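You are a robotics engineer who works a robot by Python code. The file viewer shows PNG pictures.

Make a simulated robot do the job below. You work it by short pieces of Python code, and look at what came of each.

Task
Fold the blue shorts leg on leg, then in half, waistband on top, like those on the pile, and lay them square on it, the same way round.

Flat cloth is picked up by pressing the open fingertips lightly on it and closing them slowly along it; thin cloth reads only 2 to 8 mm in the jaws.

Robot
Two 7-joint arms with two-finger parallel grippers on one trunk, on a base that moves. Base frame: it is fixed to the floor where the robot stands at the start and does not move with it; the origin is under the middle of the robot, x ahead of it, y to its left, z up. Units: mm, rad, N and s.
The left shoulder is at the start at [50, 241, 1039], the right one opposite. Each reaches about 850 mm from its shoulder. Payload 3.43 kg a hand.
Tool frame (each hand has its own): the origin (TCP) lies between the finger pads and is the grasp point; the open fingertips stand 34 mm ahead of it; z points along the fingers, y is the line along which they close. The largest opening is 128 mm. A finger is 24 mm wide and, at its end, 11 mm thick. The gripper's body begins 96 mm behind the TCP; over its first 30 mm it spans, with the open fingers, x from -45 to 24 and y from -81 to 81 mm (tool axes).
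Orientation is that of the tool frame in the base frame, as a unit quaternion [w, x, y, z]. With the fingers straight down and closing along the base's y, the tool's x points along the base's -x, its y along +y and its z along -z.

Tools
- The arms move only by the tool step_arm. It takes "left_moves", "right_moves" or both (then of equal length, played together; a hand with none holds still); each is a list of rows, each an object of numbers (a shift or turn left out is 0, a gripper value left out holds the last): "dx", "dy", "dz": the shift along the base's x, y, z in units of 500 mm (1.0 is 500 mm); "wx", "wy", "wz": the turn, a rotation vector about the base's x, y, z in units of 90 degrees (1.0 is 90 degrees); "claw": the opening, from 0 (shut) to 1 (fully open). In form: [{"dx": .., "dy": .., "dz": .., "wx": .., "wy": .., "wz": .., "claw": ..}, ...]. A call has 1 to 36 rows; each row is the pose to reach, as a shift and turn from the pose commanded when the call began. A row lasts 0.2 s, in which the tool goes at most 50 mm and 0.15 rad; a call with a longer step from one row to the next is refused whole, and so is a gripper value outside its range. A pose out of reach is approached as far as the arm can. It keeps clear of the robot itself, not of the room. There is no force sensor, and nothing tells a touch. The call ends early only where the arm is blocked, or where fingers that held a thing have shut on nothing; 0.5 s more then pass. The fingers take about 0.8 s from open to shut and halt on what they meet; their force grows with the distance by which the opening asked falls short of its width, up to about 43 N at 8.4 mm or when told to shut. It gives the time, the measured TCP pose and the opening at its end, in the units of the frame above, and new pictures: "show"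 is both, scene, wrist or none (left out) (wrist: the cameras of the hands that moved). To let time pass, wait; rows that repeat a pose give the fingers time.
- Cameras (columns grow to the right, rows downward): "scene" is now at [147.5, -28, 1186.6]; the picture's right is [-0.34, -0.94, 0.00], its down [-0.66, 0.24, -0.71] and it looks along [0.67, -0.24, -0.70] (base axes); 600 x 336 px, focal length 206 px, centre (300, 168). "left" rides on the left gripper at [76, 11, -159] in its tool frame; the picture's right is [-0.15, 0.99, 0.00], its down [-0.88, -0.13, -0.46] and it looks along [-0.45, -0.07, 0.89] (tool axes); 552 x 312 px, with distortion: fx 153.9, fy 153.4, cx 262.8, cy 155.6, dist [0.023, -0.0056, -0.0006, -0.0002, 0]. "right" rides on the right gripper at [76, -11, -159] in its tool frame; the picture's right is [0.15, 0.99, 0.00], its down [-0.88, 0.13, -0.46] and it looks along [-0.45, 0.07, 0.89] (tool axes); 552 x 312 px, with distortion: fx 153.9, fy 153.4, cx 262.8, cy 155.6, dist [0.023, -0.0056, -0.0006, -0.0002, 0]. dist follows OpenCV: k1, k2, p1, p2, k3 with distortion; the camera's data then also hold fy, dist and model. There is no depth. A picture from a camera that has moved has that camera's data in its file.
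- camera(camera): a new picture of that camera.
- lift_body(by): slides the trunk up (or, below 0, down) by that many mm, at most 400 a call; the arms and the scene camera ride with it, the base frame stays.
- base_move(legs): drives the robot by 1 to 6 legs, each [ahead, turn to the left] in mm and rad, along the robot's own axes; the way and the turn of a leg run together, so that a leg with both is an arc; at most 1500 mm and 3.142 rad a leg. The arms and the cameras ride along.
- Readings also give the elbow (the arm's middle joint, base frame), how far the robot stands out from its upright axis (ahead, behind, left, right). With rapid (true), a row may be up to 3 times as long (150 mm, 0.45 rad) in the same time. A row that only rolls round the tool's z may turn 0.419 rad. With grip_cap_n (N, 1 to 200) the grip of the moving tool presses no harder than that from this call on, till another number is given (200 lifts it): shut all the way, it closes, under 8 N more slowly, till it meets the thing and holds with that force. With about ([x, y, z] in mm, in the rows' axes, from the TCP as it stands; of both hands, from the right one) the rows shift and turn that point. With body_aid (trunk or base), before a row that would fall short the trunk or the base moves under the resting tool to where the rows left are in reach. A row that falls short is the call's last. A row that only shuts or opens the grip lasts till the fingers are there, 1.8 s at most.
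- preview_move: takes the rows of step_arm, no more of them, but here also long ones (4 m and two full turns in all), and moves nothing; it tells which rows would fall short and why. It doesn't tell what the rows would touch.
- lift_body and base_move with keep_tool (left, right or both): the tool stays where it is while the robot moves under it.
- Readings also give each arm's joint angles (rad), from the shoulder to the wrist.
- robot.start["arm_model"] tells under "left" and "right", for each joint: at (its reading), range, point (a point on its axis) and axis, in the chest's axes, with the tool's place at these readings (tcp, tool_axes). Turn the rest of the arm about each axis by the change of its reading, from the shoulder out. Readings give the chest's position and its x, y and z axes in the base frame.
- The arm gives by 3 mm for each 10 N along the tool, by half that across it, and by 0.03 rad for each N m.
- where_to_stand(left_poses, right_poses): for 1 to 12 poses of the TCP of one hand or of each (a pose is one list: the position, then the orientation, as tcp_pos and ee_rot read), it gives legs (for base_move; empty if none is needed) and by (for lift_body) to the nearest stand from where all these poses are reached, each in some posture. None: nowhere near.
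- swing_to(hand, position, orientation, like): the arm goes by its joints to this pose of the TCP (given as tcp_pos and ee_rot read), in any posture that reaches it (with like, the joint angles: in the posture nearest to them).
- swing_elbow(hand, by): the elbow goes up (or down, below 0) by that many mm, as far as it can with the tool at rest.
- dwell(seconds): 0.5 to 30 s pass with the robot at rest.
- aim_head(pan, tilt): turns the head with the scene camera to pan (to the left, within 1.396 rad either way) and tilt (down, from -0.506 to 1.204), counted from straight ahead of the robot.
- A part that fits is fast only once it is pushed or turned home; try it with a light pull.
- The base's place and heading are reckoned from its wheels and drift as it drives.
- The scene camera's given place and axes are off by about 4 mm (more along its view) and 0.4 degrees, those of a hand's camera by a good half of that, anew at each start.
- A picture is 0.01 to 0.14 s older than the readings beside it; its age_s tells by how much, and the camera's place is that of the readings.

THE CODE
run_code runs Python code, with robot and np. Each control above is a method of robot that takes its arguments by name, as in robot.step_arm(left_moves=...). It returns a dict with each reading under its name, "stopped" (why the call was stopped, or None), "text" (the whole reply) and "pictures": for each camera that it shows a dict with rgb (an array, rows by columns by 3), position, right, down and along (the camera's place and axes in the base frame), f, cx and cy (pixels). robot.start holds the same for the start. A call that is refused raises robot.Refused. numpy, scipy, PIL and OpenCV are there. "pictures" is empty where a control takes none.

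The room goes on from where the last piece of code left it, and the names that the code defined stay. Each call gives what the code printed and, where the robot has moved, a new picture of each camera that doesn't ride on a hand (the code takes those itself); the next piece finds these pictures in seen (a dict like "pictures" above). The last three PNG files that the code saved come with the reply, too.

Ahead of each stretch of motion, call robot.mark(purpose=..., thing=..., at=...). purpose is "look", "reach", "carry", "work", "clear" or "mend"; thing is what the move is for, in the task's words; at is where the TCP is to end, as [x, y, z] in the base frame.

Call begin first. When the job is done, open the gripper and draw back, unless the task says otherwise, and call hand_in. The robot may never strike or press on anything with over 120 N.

Request:
begin()

```text
The code runs in /workdir/runs/start0.
time: 0.0
left_tcp_pos: [424.9, 115.0, 1082.6]
left_ee_rot: [0.0, 0.001, 1.0, 0.0]
left_width: 128.0
left_joint angles: [2.478, 0.394, -1.972, 1.445, -0.763, 1.7, -2.213]
left_elbow: [237.0, 343.0, 1265.0]
right_tcp_pos: [327.9, -177.1, 1135.3]
right_ee_rot: [0.0, 0.0, 1.0, 0.0]
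right_width: 128.0
right_joint angles: [2.74, 0.627, -1.976, 1.677, -0.634, 1.834, -2.159]
right_elbow: [160.0, -408.0, 1277.0]
trunk travel left (down, up): [-211.0, 190.0]
robot x, y, heading: [1.6, -0.8, -0.0]
stands out: [470.0, 280.0, 420.0, 480.0]
chest position: [-0.0, -0.0, 1039.3]
chest axes: [[1.0, 0.0, 0.0], [0.0, 1.0, 0.0], [0.0, 0.0, 1.0]]
head pan, tilt: [-0.347, 0.78]
at 0 s; pictures: scene
```

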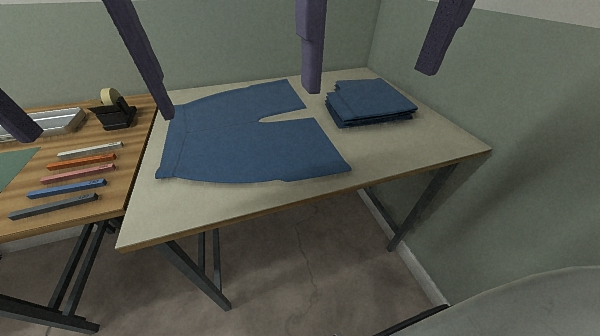

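```python
import pickle, json
from PIL import Image
print(robot.start.keys())
print(robot.start['arm_model'])
P={}
for c in ['scene','left','right']:
    r=robot.camera(camera=c)
    p=r['pictures'][c]; P[c]=p
    print(c,{k:v for k,v in p.items() if k!='rgb'})
    im=Image.fromarray(p['rgb']); im.resize((im.width*3,im.height*3),Image.LANCZOS).save(f'{c}0.png')
print([x for x in dir(robot) if not x.startswith('_')])
```

```text
dict_keys(['stopped', 'text', 'time', 'left_tcp_pos', 'left_ee_rot', 'left_width', 'left_joint angles', 'left_elbow', 'right_tcp_pos', 'right_ee_rot', 'right_width', 'right_joint angles', 'right_elbow', 'trunk travel left (down, up)', 'robot x, y, heading', 'stands out', 'chest position', 'chest axes', 'head pan, tilt', 'pictures', 'arm_model'])
{'left': {'at': [2.47784, 0.39497, -1.97275, 1.44443, -0.76341, 1.70047, -2.21395], 'range': [[-1.15192, 2.96706], [-0.40143, 2.56563], [-2.56563, 2.56563], [0.03491, 2.51327], [-2.86234, 2.86234], [-2.00713, 2.00713], [-3.00197, 3.00197]], 'point': [[50.0, 176.7, 0.0], [50.0, 241.1, 0.0], [102.9, 276.9, 67.6], [236.8, 343.5, 226.2], [303.7, 277.0, 252.9], [424.9, 115.0, 279.3], [424.9, 115.0, 224.3]], 'axis': [[0.0, -1.0, 0.0], [-0.7877, 0.0, 0.616], [-0.5686, -0.3848, -0.7271], [0.6322, 0.3611, -0.6855], [-0.5938, 0.7941, -0.1294], [0.8008, 0.5989, 0.0001], [-0.0001, 0.0, 1.0]], 'slides': [False, False, False, False, False, False, False], 'tcp': [424.9, 115.0, 43.3], 'tool_axes': [[-1.0, 0.001, -0.0001], [0.001, 1.0, 0.0], [0.0001, 0.0, -1.0]]}, 'right': {'at': [2.73999, 0.62622, -1.97519, 1.67691, -0.63355, 1.83486, -2.15932], 'range': [[-1.15192, 2.96706], [-0.40143, 2.56563], [-2.56563, 2.56563], [0.03491, 2.51327], [-2.86234, 2.86234], [-2.00713, 2.00713], [-3.00197, 3.00197]], 'point': [[50.0, -176.8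, 0.0], [50.0, -241.2, 0.0], [79.5, -295.7, 69.4], [159.6, -407.9, 238.0], [218.6, -340.9, 278.7], [327.9, -177.2, 332.0], [327.9, -177.1, 277.0]], 'axis': [[0.0, -1.0, 0.0], [0.9204, 0.0, -0.3909], [0.3167, -0.586, 0.7458], [-0.7561, 0.3188, 0.5716], [0.5359, 0.8028, 0.2612], [-0.8317, 0.5552, 0.0002], [-0.0001, 0.0003, -1.0]], 'slides': [False, False, False, False, False, False, False], 'tcp': [327.9, -177.1, 96.0], 'tool_axes': [[-1.0, 0.0001, 0.0001], [0.0001, 1.0, 0.0003], [-0.0001, 0.0003, -1.0]]}}
scene {'position': array([ 147.5,  -28. , 1186.6]), 'right': array([-0.3406, -0.9402,  0.    ]), 'down': array([-0.6616,  0.2396, -0.7106]), 'along': array([ 0.6681, -0.242 , -0.7036]), 'f': 206.3, 'cx': 300.0, 'cy': 168.0, 'age_s': 0.086}
left {'position': array([ 349.3,  125.9, 1242. ]), 'right': array([1.469e-01, 9.892e-01, 9.000e-04]), 'down': array([ 0.8796, -0.131 ,  0.4571]), 'along': array([ 0.4522, -0.0664, -0.8894]), 'f': 153.9, 'cx': 262.8, 'cy': 155.6, 'fy': 153.4, 'dist': array([ 0.023 , -0.0056, -0.0006, -0.0002,  0.    ]), 'model': 'radial', 'age_s': 0.064}
right {'position': array([ 250.9, -188.3, 1295.3]), 'right': array([-1.467e-01,  9.891e-01,  7.000e-04]), 'down': array([0.8799, 0.1302, 0.4571]), 'along': array([ 0.452 ,  0.0676, -0.8894]), 'f': 153.9, 'cx': 262.8, 'cy': 155.6, 'fy': 153.4, 'dist': array([ 0.023 , -0.0056, -0.0006, -0.0002,  0.    ]), 'model': 'radial', 'age_s': 0.088}
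['Refused', 'start']
at 0 s; pictures: scene0.png, left0.png, right0.png
```

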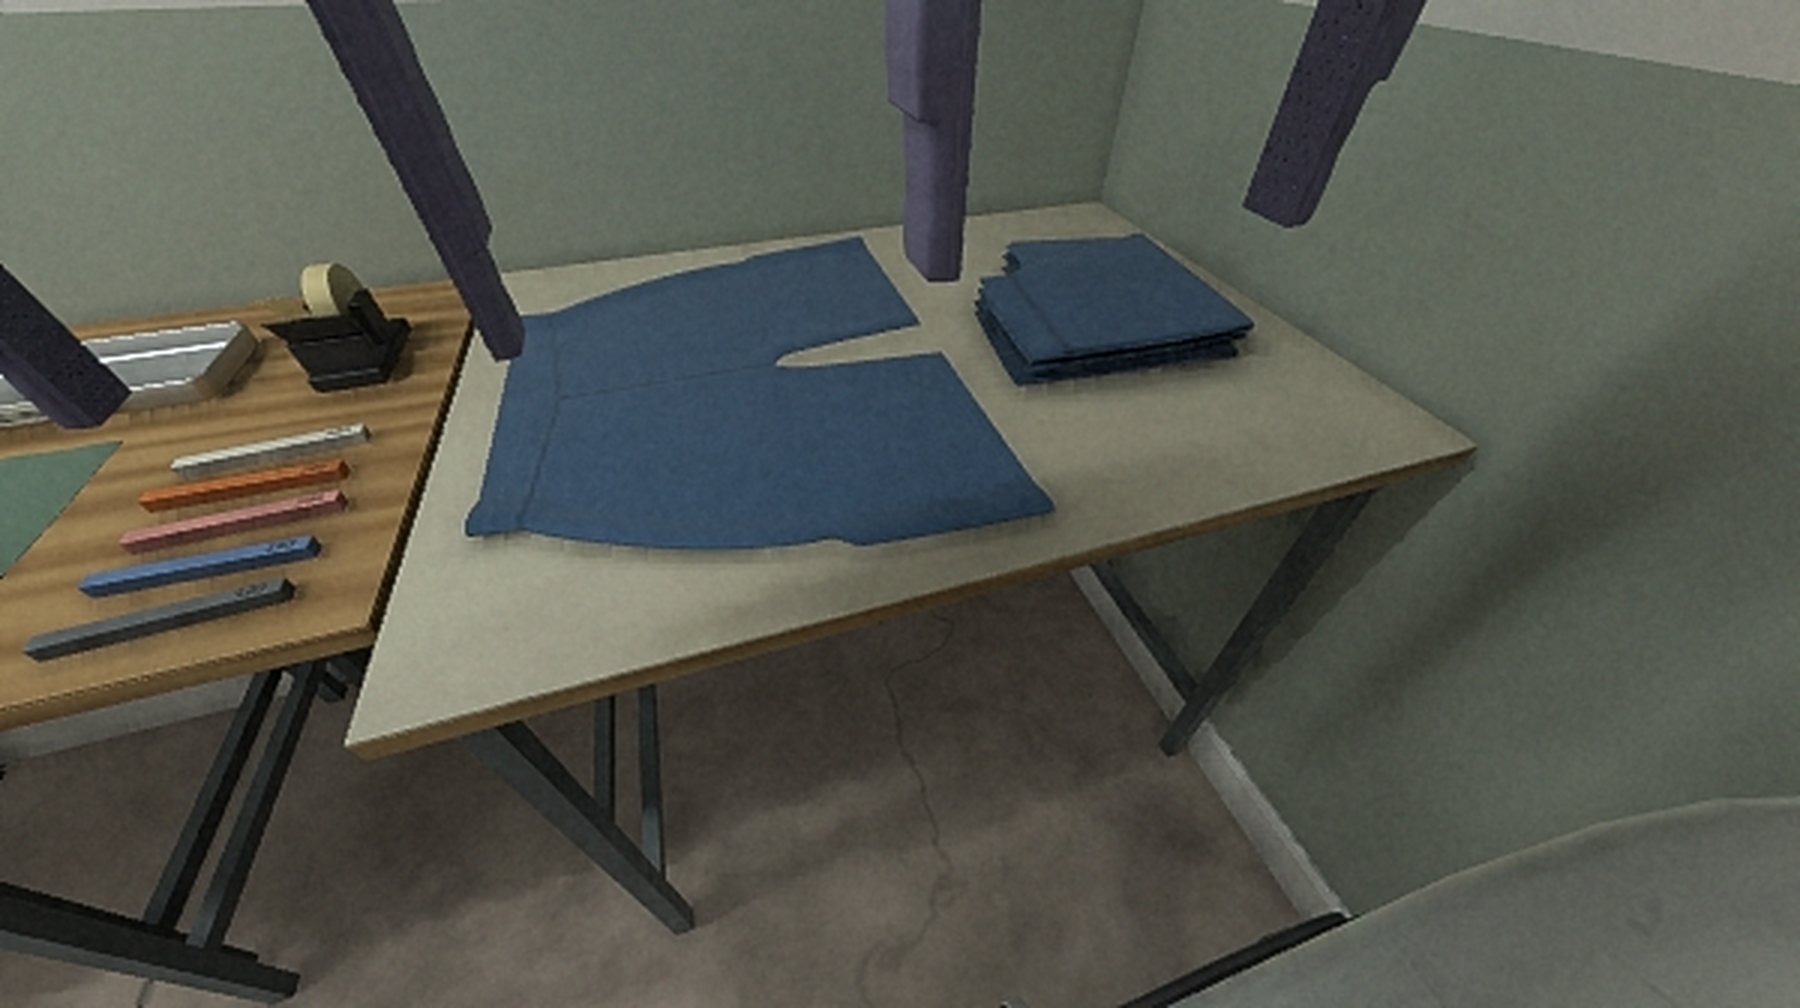

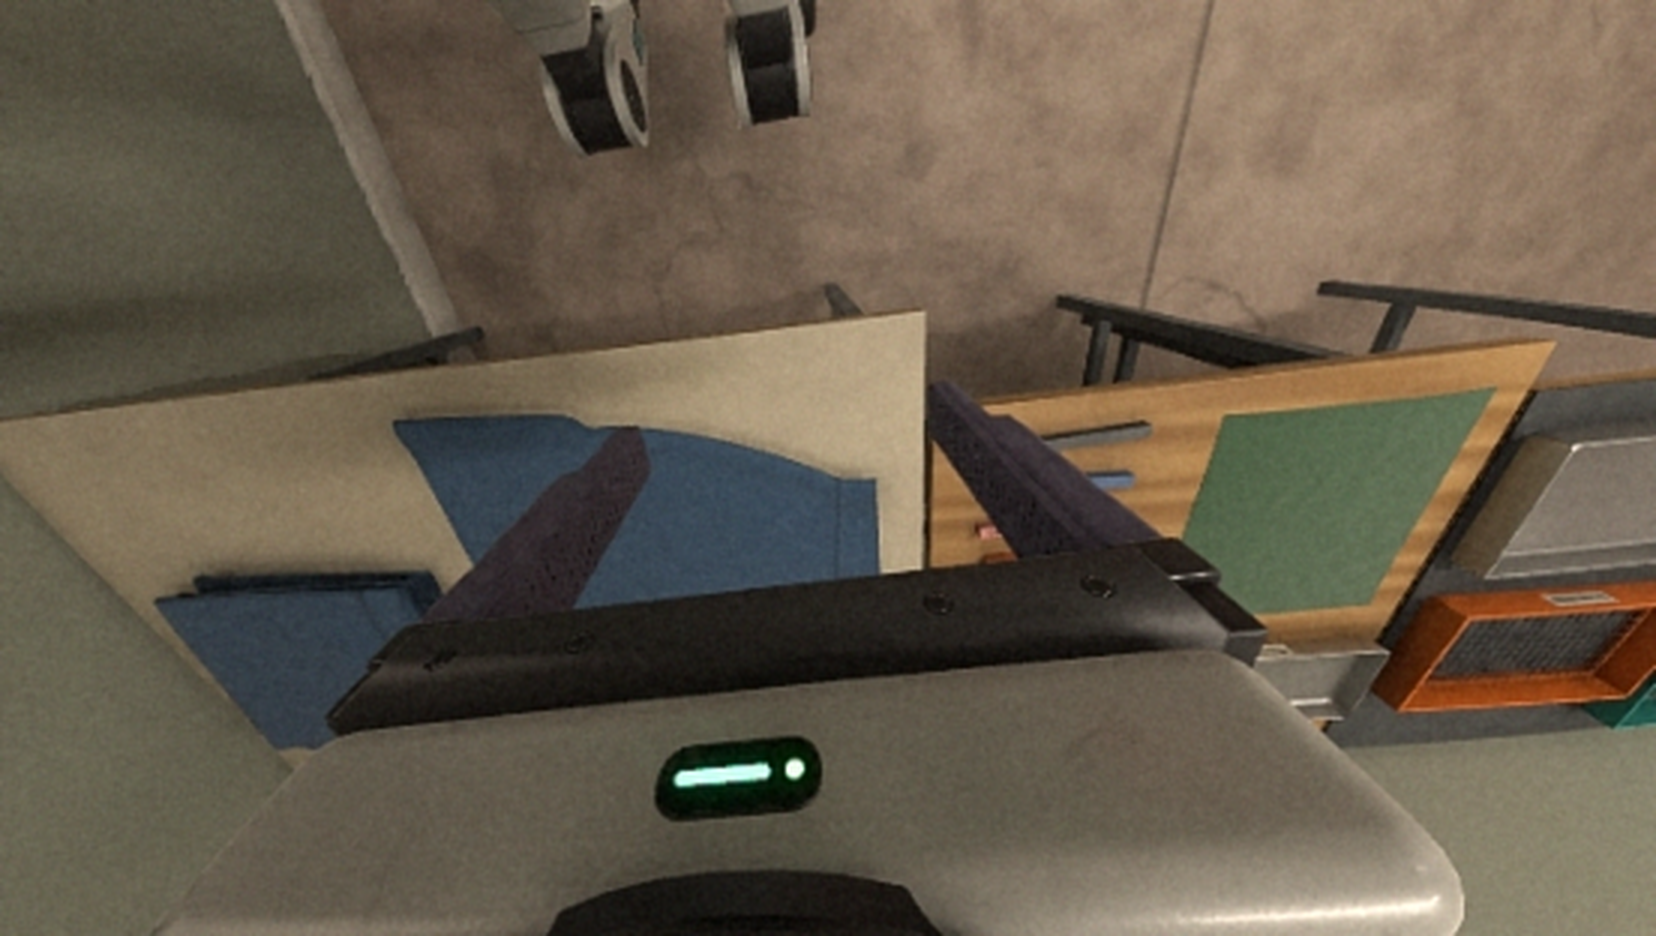

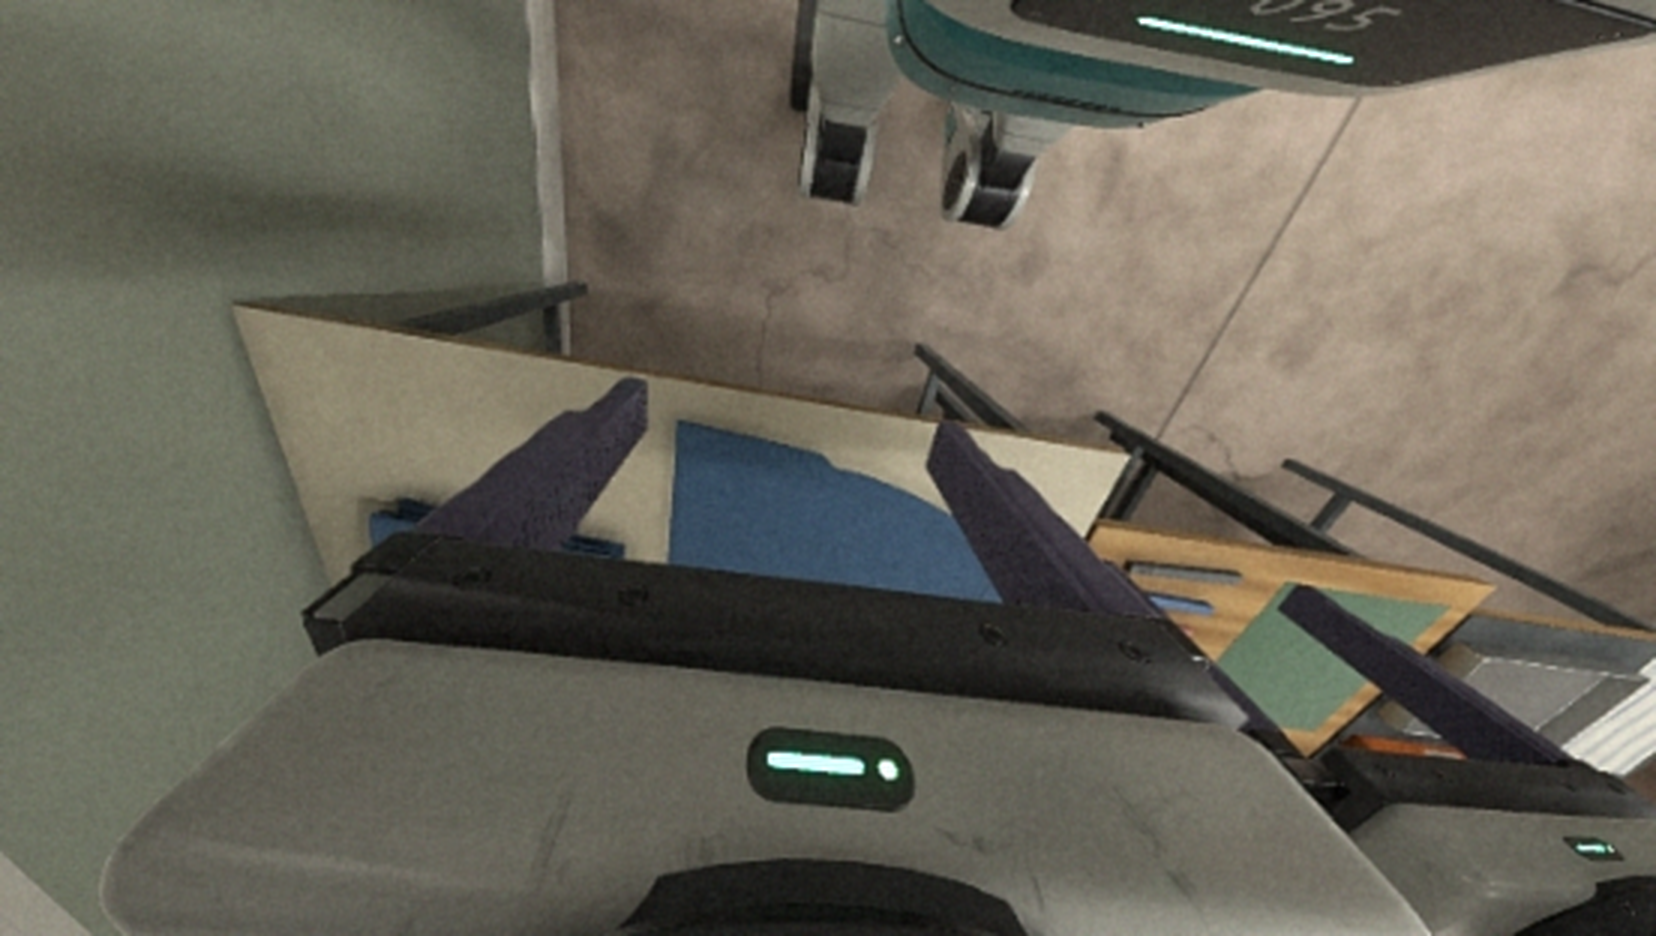

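```python
import cv2
def ray(p,u,v):
    fx=p['f']; fy=p.get('fy',fx)
    if 'dist' in p:
        K=np.array([[fx,0,p['cx']],[0,fy,p['cy']],[0,0,1.]])
        x,y=cv2.undistortPoints(np.array([[[u,v]]],float),K,np.array(p['dist'],float))[0,0]
    else:
        x,y=(u-p['cx'])/fx,(v-p['cy'])/fy
    d=np.array(p['right'])*x+np.array(p['down'])*y+np.array(p['along'])
    return np.array(p['position'],float),d/np.linalg.norm(d)
def onz(p,u,v,z):
    o,d=ray(p,u,v); return o+d*(z-o[2])/d[2]
def proj(p,X):
    X=np.atleast_2d(np.array(X,float))-p['position']
    zc=X@p['along']; x=X@p['right']/zc; y=X@p['down']/zc
    if 'dist' in p:
        k1,k2,p1,p2,k3=p['dist']; r2=x*x+y*y
        s=1+k1*r2+k2*r2*r2+k3*r2**3
        x,y=x*s+2*p1*x*y+p2*(r2+2*x*x), y*s+p1*(r2+2*y*y)+2*p2*x*y
        bad=(r2>6)|(zc<=0); x=np.where(bad,1e3,x)
    else: x=np.where(zc<=0,1e3,x)
    return np.stack([x*p['f']+p['cx'],y*p.get('fy',p['f'])+p['cy']],1)
def tri(obs):
    A=np.zeros((3,3));b=np.zeros(3);rs=[]
    for p,u,v in obs:
        o,d=ray(p,u,v);M=np.eye(3)-np.outer(d,d);A+=M;b+=M@o;rs.append((o,M))
    X=np.linalg.solve(A,b)
    return X.round(1),[round(float(np.linalg.norm(M@(X-o))),1) for o,M in rs]
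def avg(c,n=6):
    ps=[robot.camera(camera=c)['pictures'][c] for i in range(n)]
    p=dict(ps[-1]); p['rgb']=np.mean([q['rgb'].astype(float) for q in ps],0).astype(np.uint8); return p
def crop(p,x0,y0,x1,y1,s,name,gain=1.0):
    im=Image.fromarray(np.clip(p['rgb'][y0:y1,x0:x1]*gain,0,255).astype(np.uint8)); im.resize((im.width*s,im.height*s),Image.BICUBIC).save(name)
def ortho(p,z,xr,yr,s=1.5,name=None,gain=1.0,grid=50,pts=None):
    # up = +x, left = +y
    xs=np.arange(xr[1],xr[0],-1/s); ys=np.arange(yr[1],yr[0],-1/s)
    Y,X=np.meshgrid(ys,xs)
    uv=proj(p,np.stack([X.ravel(),Y.ravel(),np.full(X.size,z)],1)).reshape(*X.shape,2).astype(np.float32)
    im=cv2.remap(p['rgb'],uv[...,0],uv[...,1],cv2.INTER_CUBIC)
    im=np.clip(im*gain,0,255).astype(np.uint8).copy()
    if grid:
        ov=im.copy()
        for x in range(int(np.ceil(xr[0]/grid))*grid,xr[1],grid):
            r=int((xr[1]-x)*s); cv2.line(ov,(0,r),(im.shape[1],r),(255,255,0),1); cv2.putText(im,str(x),(2,r-2),0,0.45,(255,0,0),1); cv2.putText(ov,str(x),(2,r-2),0,0.45,(255,0,0),1)
        for y in range(int(np.ceil(yr[0]/grid))*grid,yr[1],grid):
            c=int((yr[1]-y)*s); cv2.line(ov,(c,0),(c,im.shape[0]),(255,255,0),1); cv2.putText(im,str(y),(c+2,12),0,0.45,(255,0,0),1); cv2.putText(ov,str(y),(c+2,12),0,0.45,(255,0,0),1)
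        im=cv2.addWeighted(im,0.75,ov,0.25,0)
    if pts is not None:
        for q in pts: cv2.circle(im,(int((yr[1]-q[1])*s),int((xr[1]-q[0])*s)),4,(255,0,0),1)
    if name: Image.fromarray(im).save(name)
    return im
P={c:avg(c) for c in ['scene','left','right']}
S,L,R=P['scene'],P['left'],P['right']
t=lambda p,u,v:(p,(u+.5)/3-.5,(v+.5)/3-.5)
print(tri([t(S,345,742),t(L,924,311),t(R,1129,454)]))
print(tri([t(S,1475,449),t(R,234,303)]))
print(tri([t(S,1054,510),t(L,393,421),t(R,678,420)]))
print(tri([t(S,466,534),t(L,876,479)]))
print(tri([t(S,1253,324),t(L,156,600)]))
crop(S,310,65,430,140,12,'a.png',1.8)
crop(S,140,65,370,200,7,'b.png',1.5)
crop(L,40,180,160,260,12,'c.png',1.8)
```

```text
(array([427.6, 238.5, 806.7]), [3.3, 4.2, 3.6])
(array([ 405.9, -742.5,  784.8]), [0.9, 0.9])
(array([ 458.7, -284. ,  807.1]), [2.8, 3.3, 1.3])
(array([588.5, 184.5, 818.4]), [3.6, 3.6])
(array([ 610.6, -615.7,  844.6]), [1.8, 1.8])
at 0 s; pictures: a.png, b.png, c.png
```

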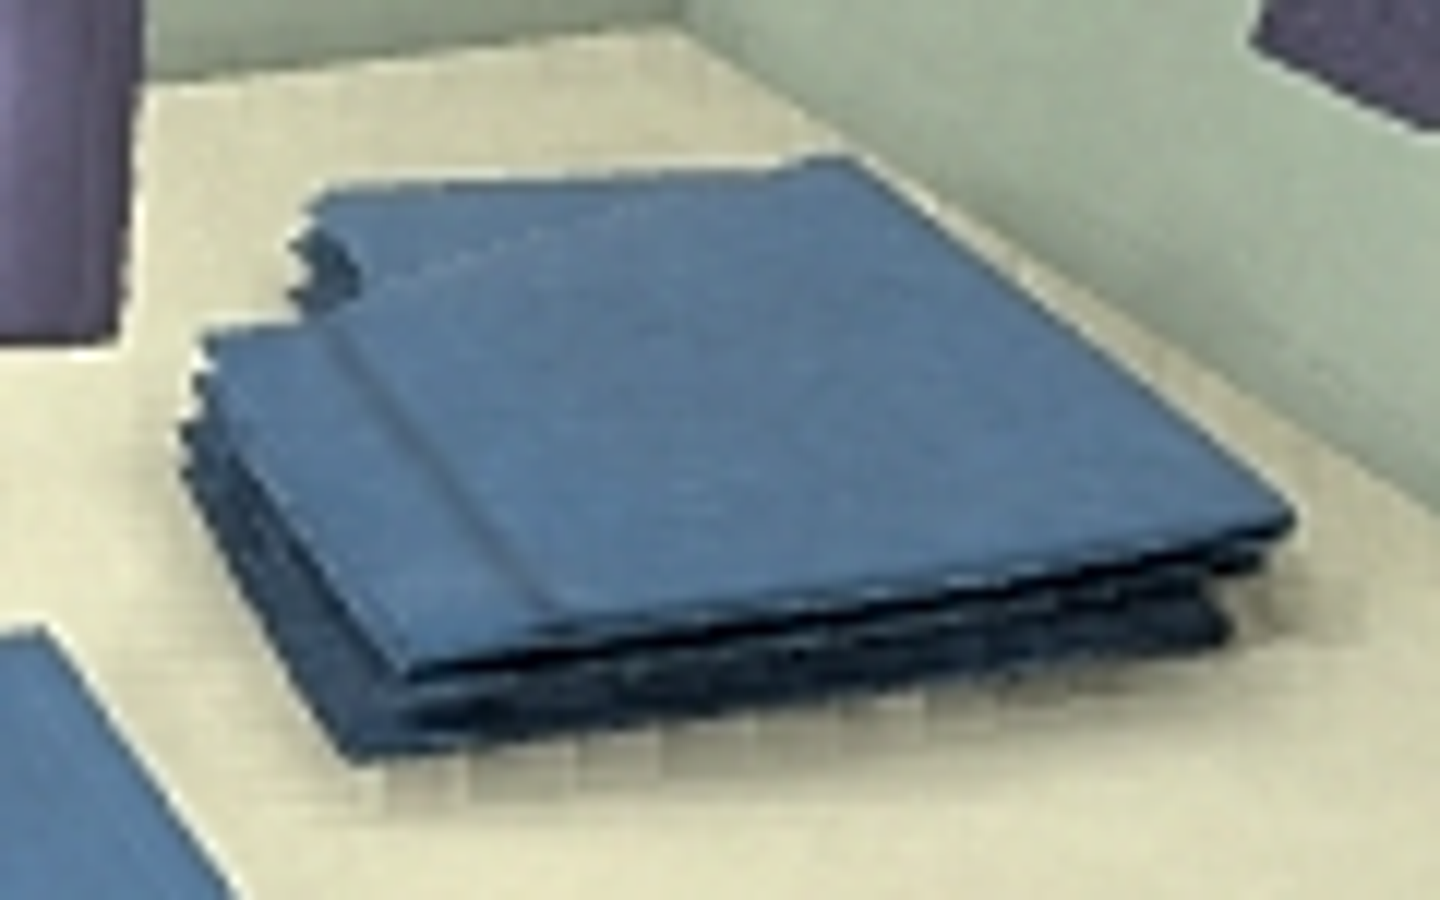

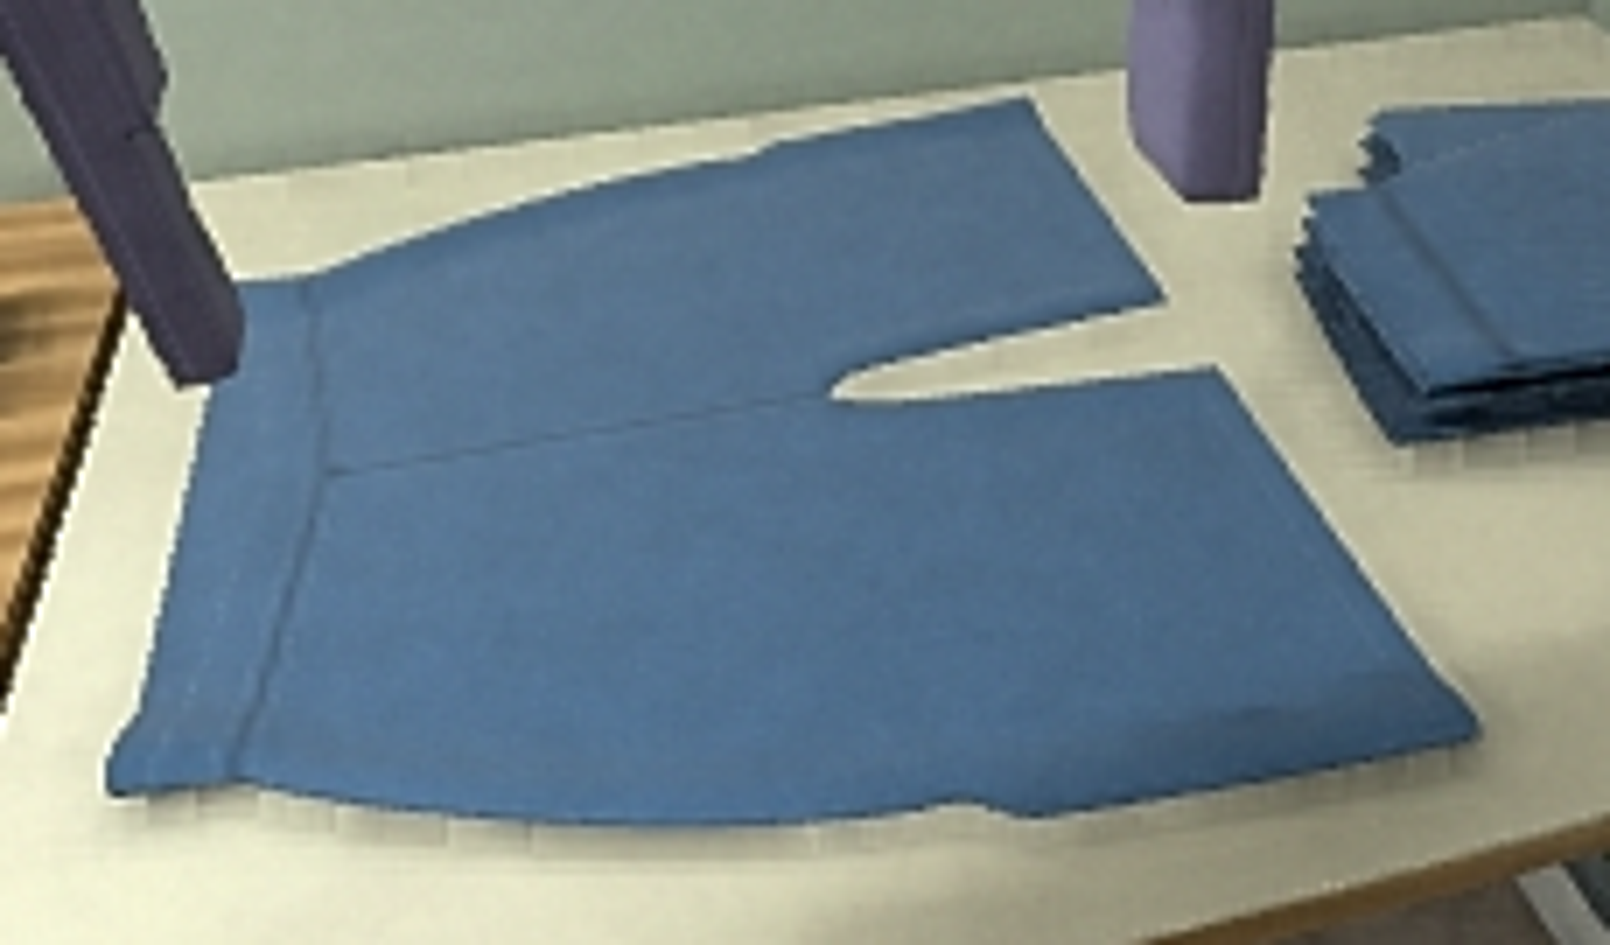

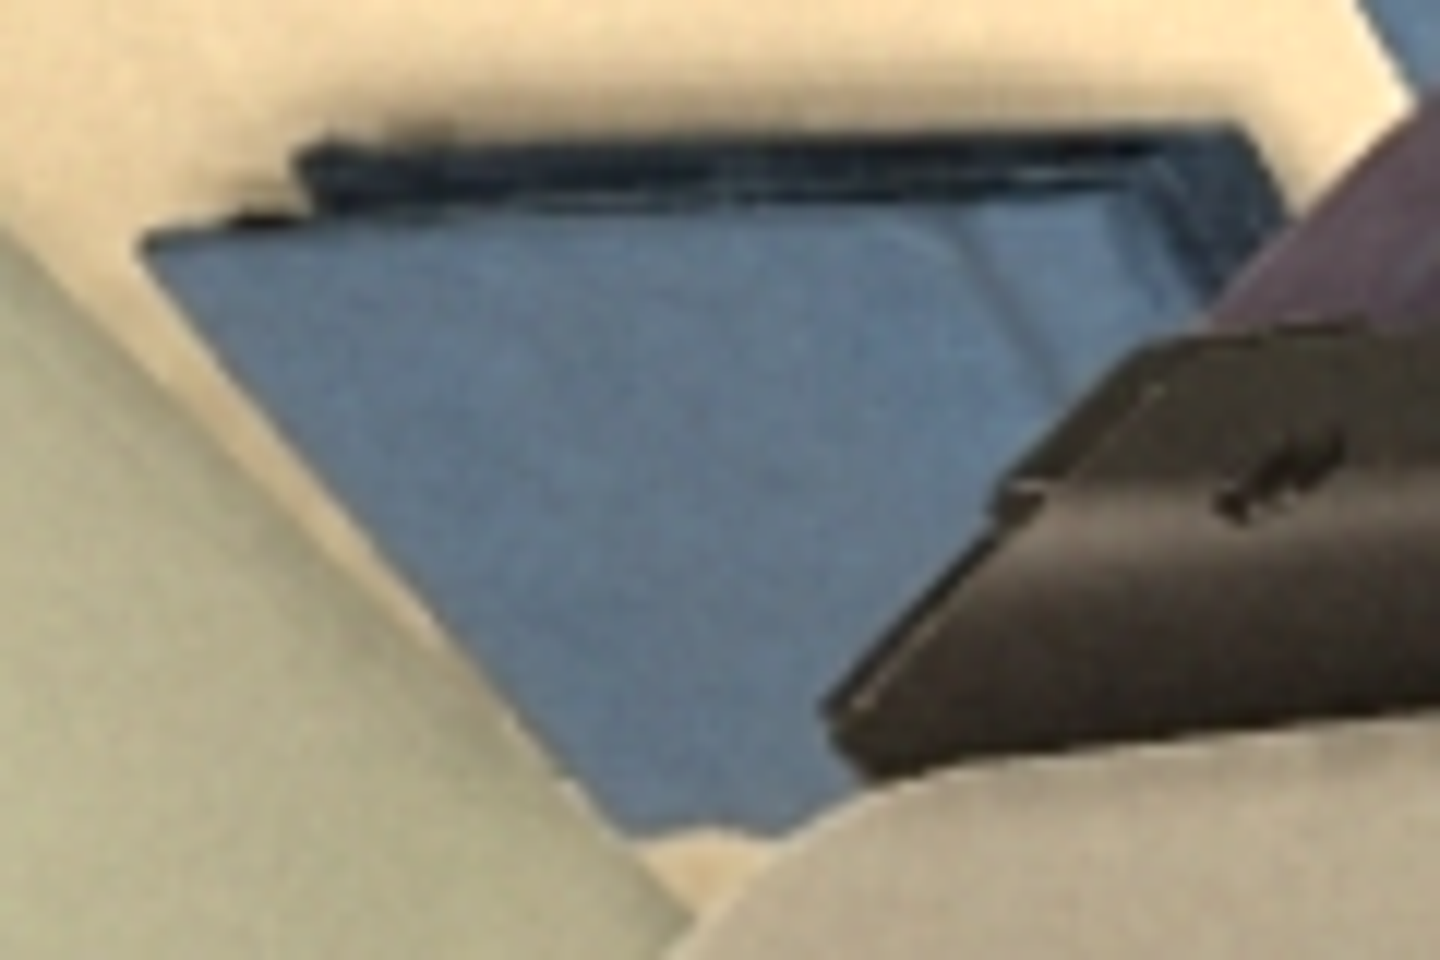

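```python
ortho(S,805,(350,1150),(-800,300),1.4,'a.png',1.4)
ortho(S,845,(500,1000),(-750,-250),2.4,'b.png',1.8)
ortho(L,805,(350,1150),(-800,300),1.4,'c.png',1.4)
```

```text
at 0 s; pictures: a.png, b.png, c.png
```

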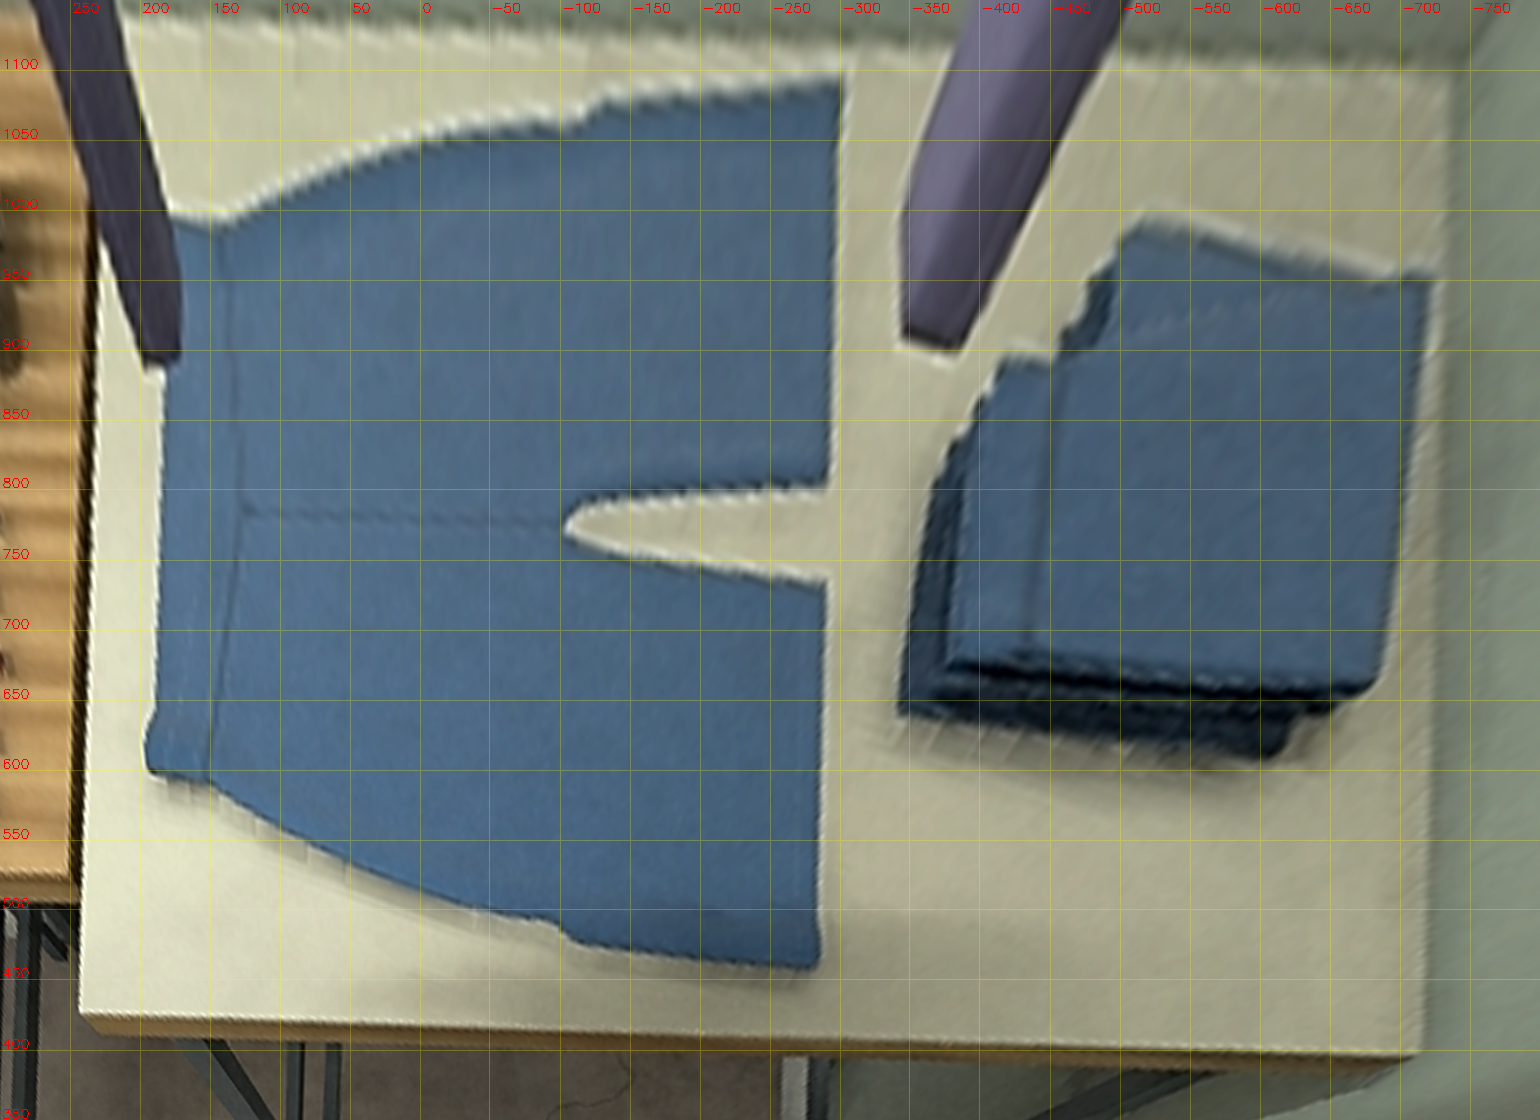

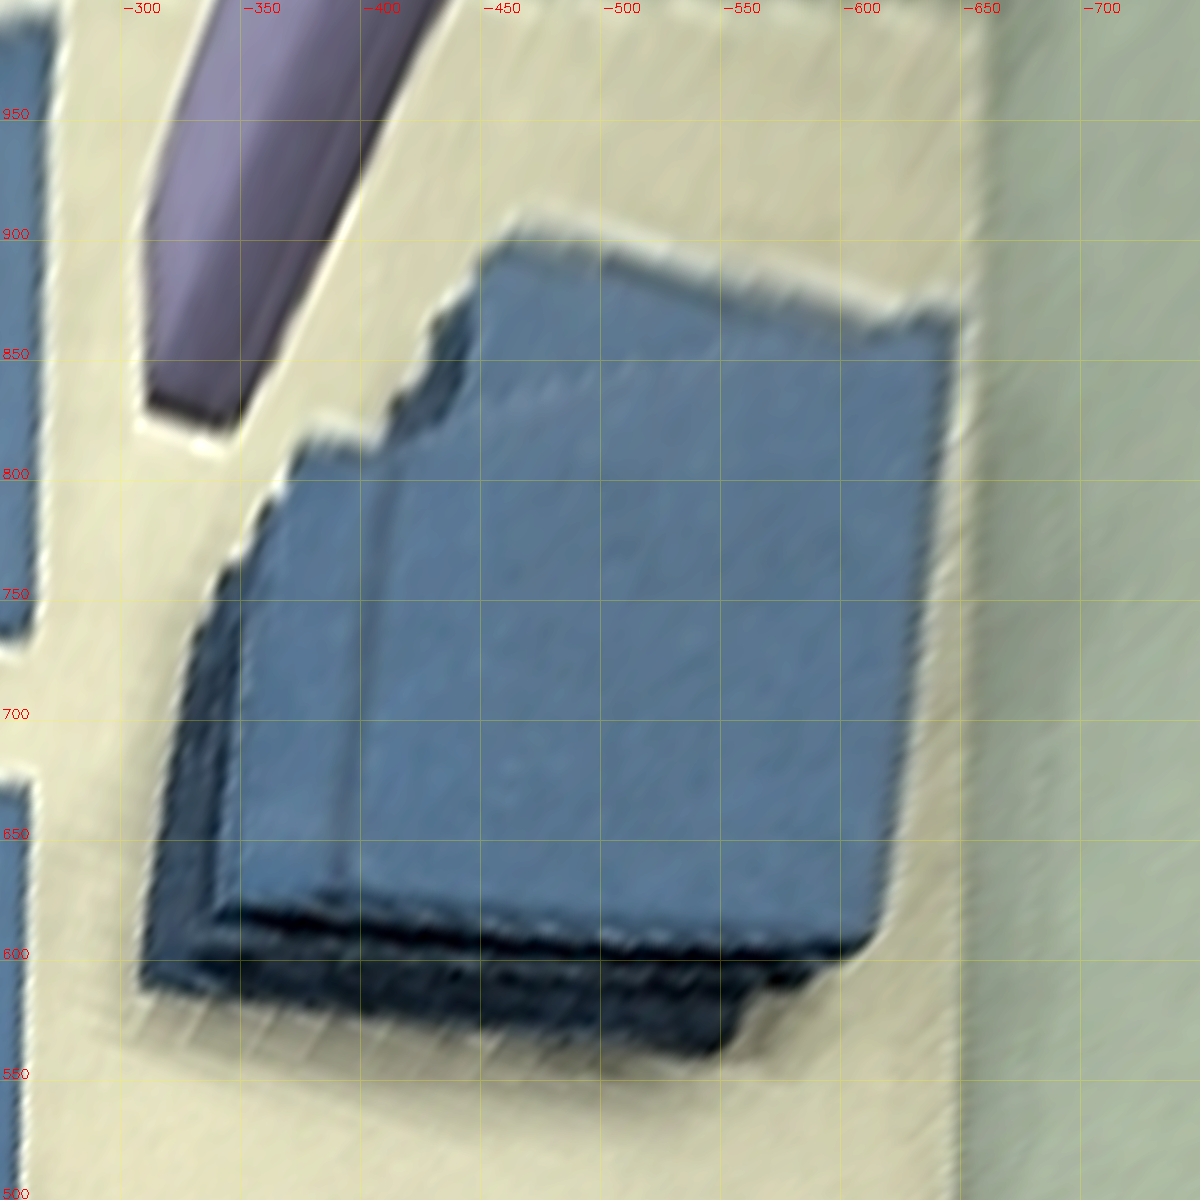

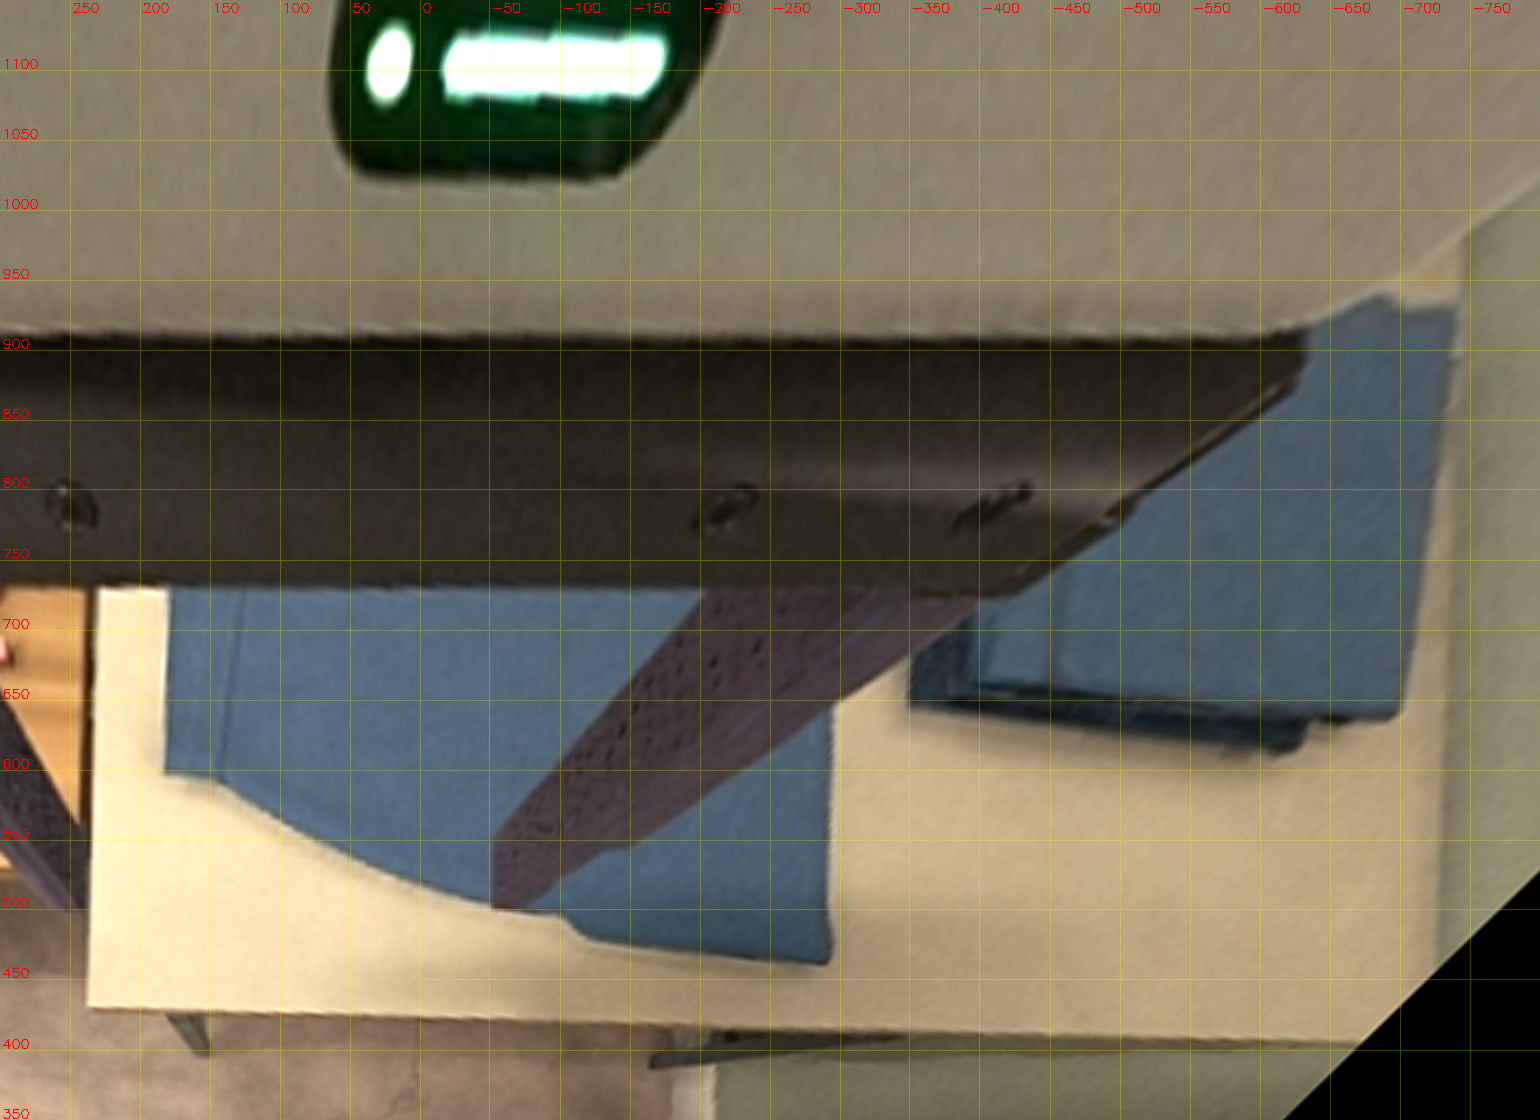

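```python
def o3(p,u,v,z): return onz(p,(u+.5)/3-.5,(v+.5)/3-.5,z).round(0)
print('table feet',o3(S,685,930,0),o3(S,1170,752,0),o3(L,830,287,0),o3(L,478,332,0),o3(R,583,288,0),o3(R,920,348,0))
print('wheels',tri([t(L,600,152),t(R,835,203)]),tri([t(L,775,122),t(R,980,225)]))
for z in (0,50,100): print(z,o3(L,600,152,z),o3(R,835,203,z),o3(L,775,122,z),o3(R,980,225,z))
for z in (500,600,700,800,900,1000,1100): print('body',z,o3(R,1140,127,z),o3(R,1000,112,z),o3(R,900,60,z),o3(R,1370,95,z))
from scipy.spatial.transform import Rotation as Rot
def quat(Rm):
    q=Rot.from_matrix(Rm).as_quat(); return [float(q[3]),float(q[0]),float(q[1]),float(q[2])]
R0=np.array([[-1,0,0],[0,1,0],[0,0,-1.]])
def ori(yaw=0,tilt=0,tdir=0):
    # yaw about z of the down pose; then fingers lean by tilt toward azimuth tdir (deg)
    a=np.radians(tdir); ax=np.array([np.sin(a),-np.cos(a),0])
    return Rot.from_rotvec(ax*np.radians(tilt)).as_matrix()@Rot.from_euler('z',yaw,degrees=True).as_matrix()@R0
print(ori(0,45)[:,2])
for tl in (0,20,40,55):
  for (xl,xr) in ((980,1070),(780,860)):
    try:
        r=robot.where_to_stand(left_poses=[[xl,160,840]+quat(ori(0,tl))],right_poses=[[xr,-260,840]+quat(ori(0,tl))])
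        print(tl,xl,xr,r['text'])
    except Exception as e: print(e)
crop(R,240,0,552,110,5,'a.png',1.3)
```

```text
table feet [479. 222.   0.] [ 455. -695.    0.] [490. 209.   0.] [ 468. -709.    0.] [ 465. -700.    0.] [485. 214.   0.]
wheels (array([ 209. , -123.4,  446.7]), [6.0, 6.0]) (array([203.6, 128. , 406.6]), [6.3, 6.3])
0 [ 139. -266.    0.] [178. -87.   0.] [142. 126.   0.] [173. 276.   0.]
50 [ 148. -250.   50.] [181. -91.  50.] [150. 126.  50.] [176. 258.  50.]
100 [ 156. -234.  100.] [184. -94. 100.] [159. 126. 100.] [179. 240. 100.]
body 500 [ 58. 275. 500.] [ 69.  77. 500.] [ 35. -73. 500.] [-18. 563. 500.]
body 600 [ 82. 216. 600.] [ 92.  44. 600.] [ 62. -87. 600.] [ 15. 468. 600.]
body 700 [106. 158. 700.] [114.  10. 700.] [  89. -102.  700.] [ 49. 374. 700.]
body 800 [131. 100. 800.] [137. -23. 800.] [ 116. -116.  800.] [ 83. 279. 800.]
body 900 [155.  42. 900.] [160. -56. 900.] [ 144. -131.  900.] [117. 185. 900.]
body 1000 [ 179.  -16. 1000.] [ 183.  -90. 1000.] [ 171. -145. 1000.] [ 151.   91. 1000.]
body 1100 [ 203.  -75. 1100.] [ 206. -123. 1100.] [ 198. -160. 1100.] [ 185.   -4. 1100.]
[ 0.70710678  0.         -0.70710678]
0 980 1070 legs: None
by: None
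0 780 860 legs: [[0.0, -0.321], [237.2, 0.0], [0.0, 0.583]]
by: 0.0
20 980 1070 legs: None
by: None
20 780 860 legs: [[0.0, -0.321], [237.2, 0.0], [0.0, 0.583]]
by: 0.0
40 980 1070 legs: None
by: None
40 780 860 legs: [[225.0, 0.0]]
by: 0.0
55 980 1070 legs: [[0.0, -0.321], [237.2, 0.0], [0.0, 0.583]]
by: 0.0
55 780 860 legs: [[150.0, 0.0]]
by: 0.0
at 0 s; pictures: scene, a.png
```

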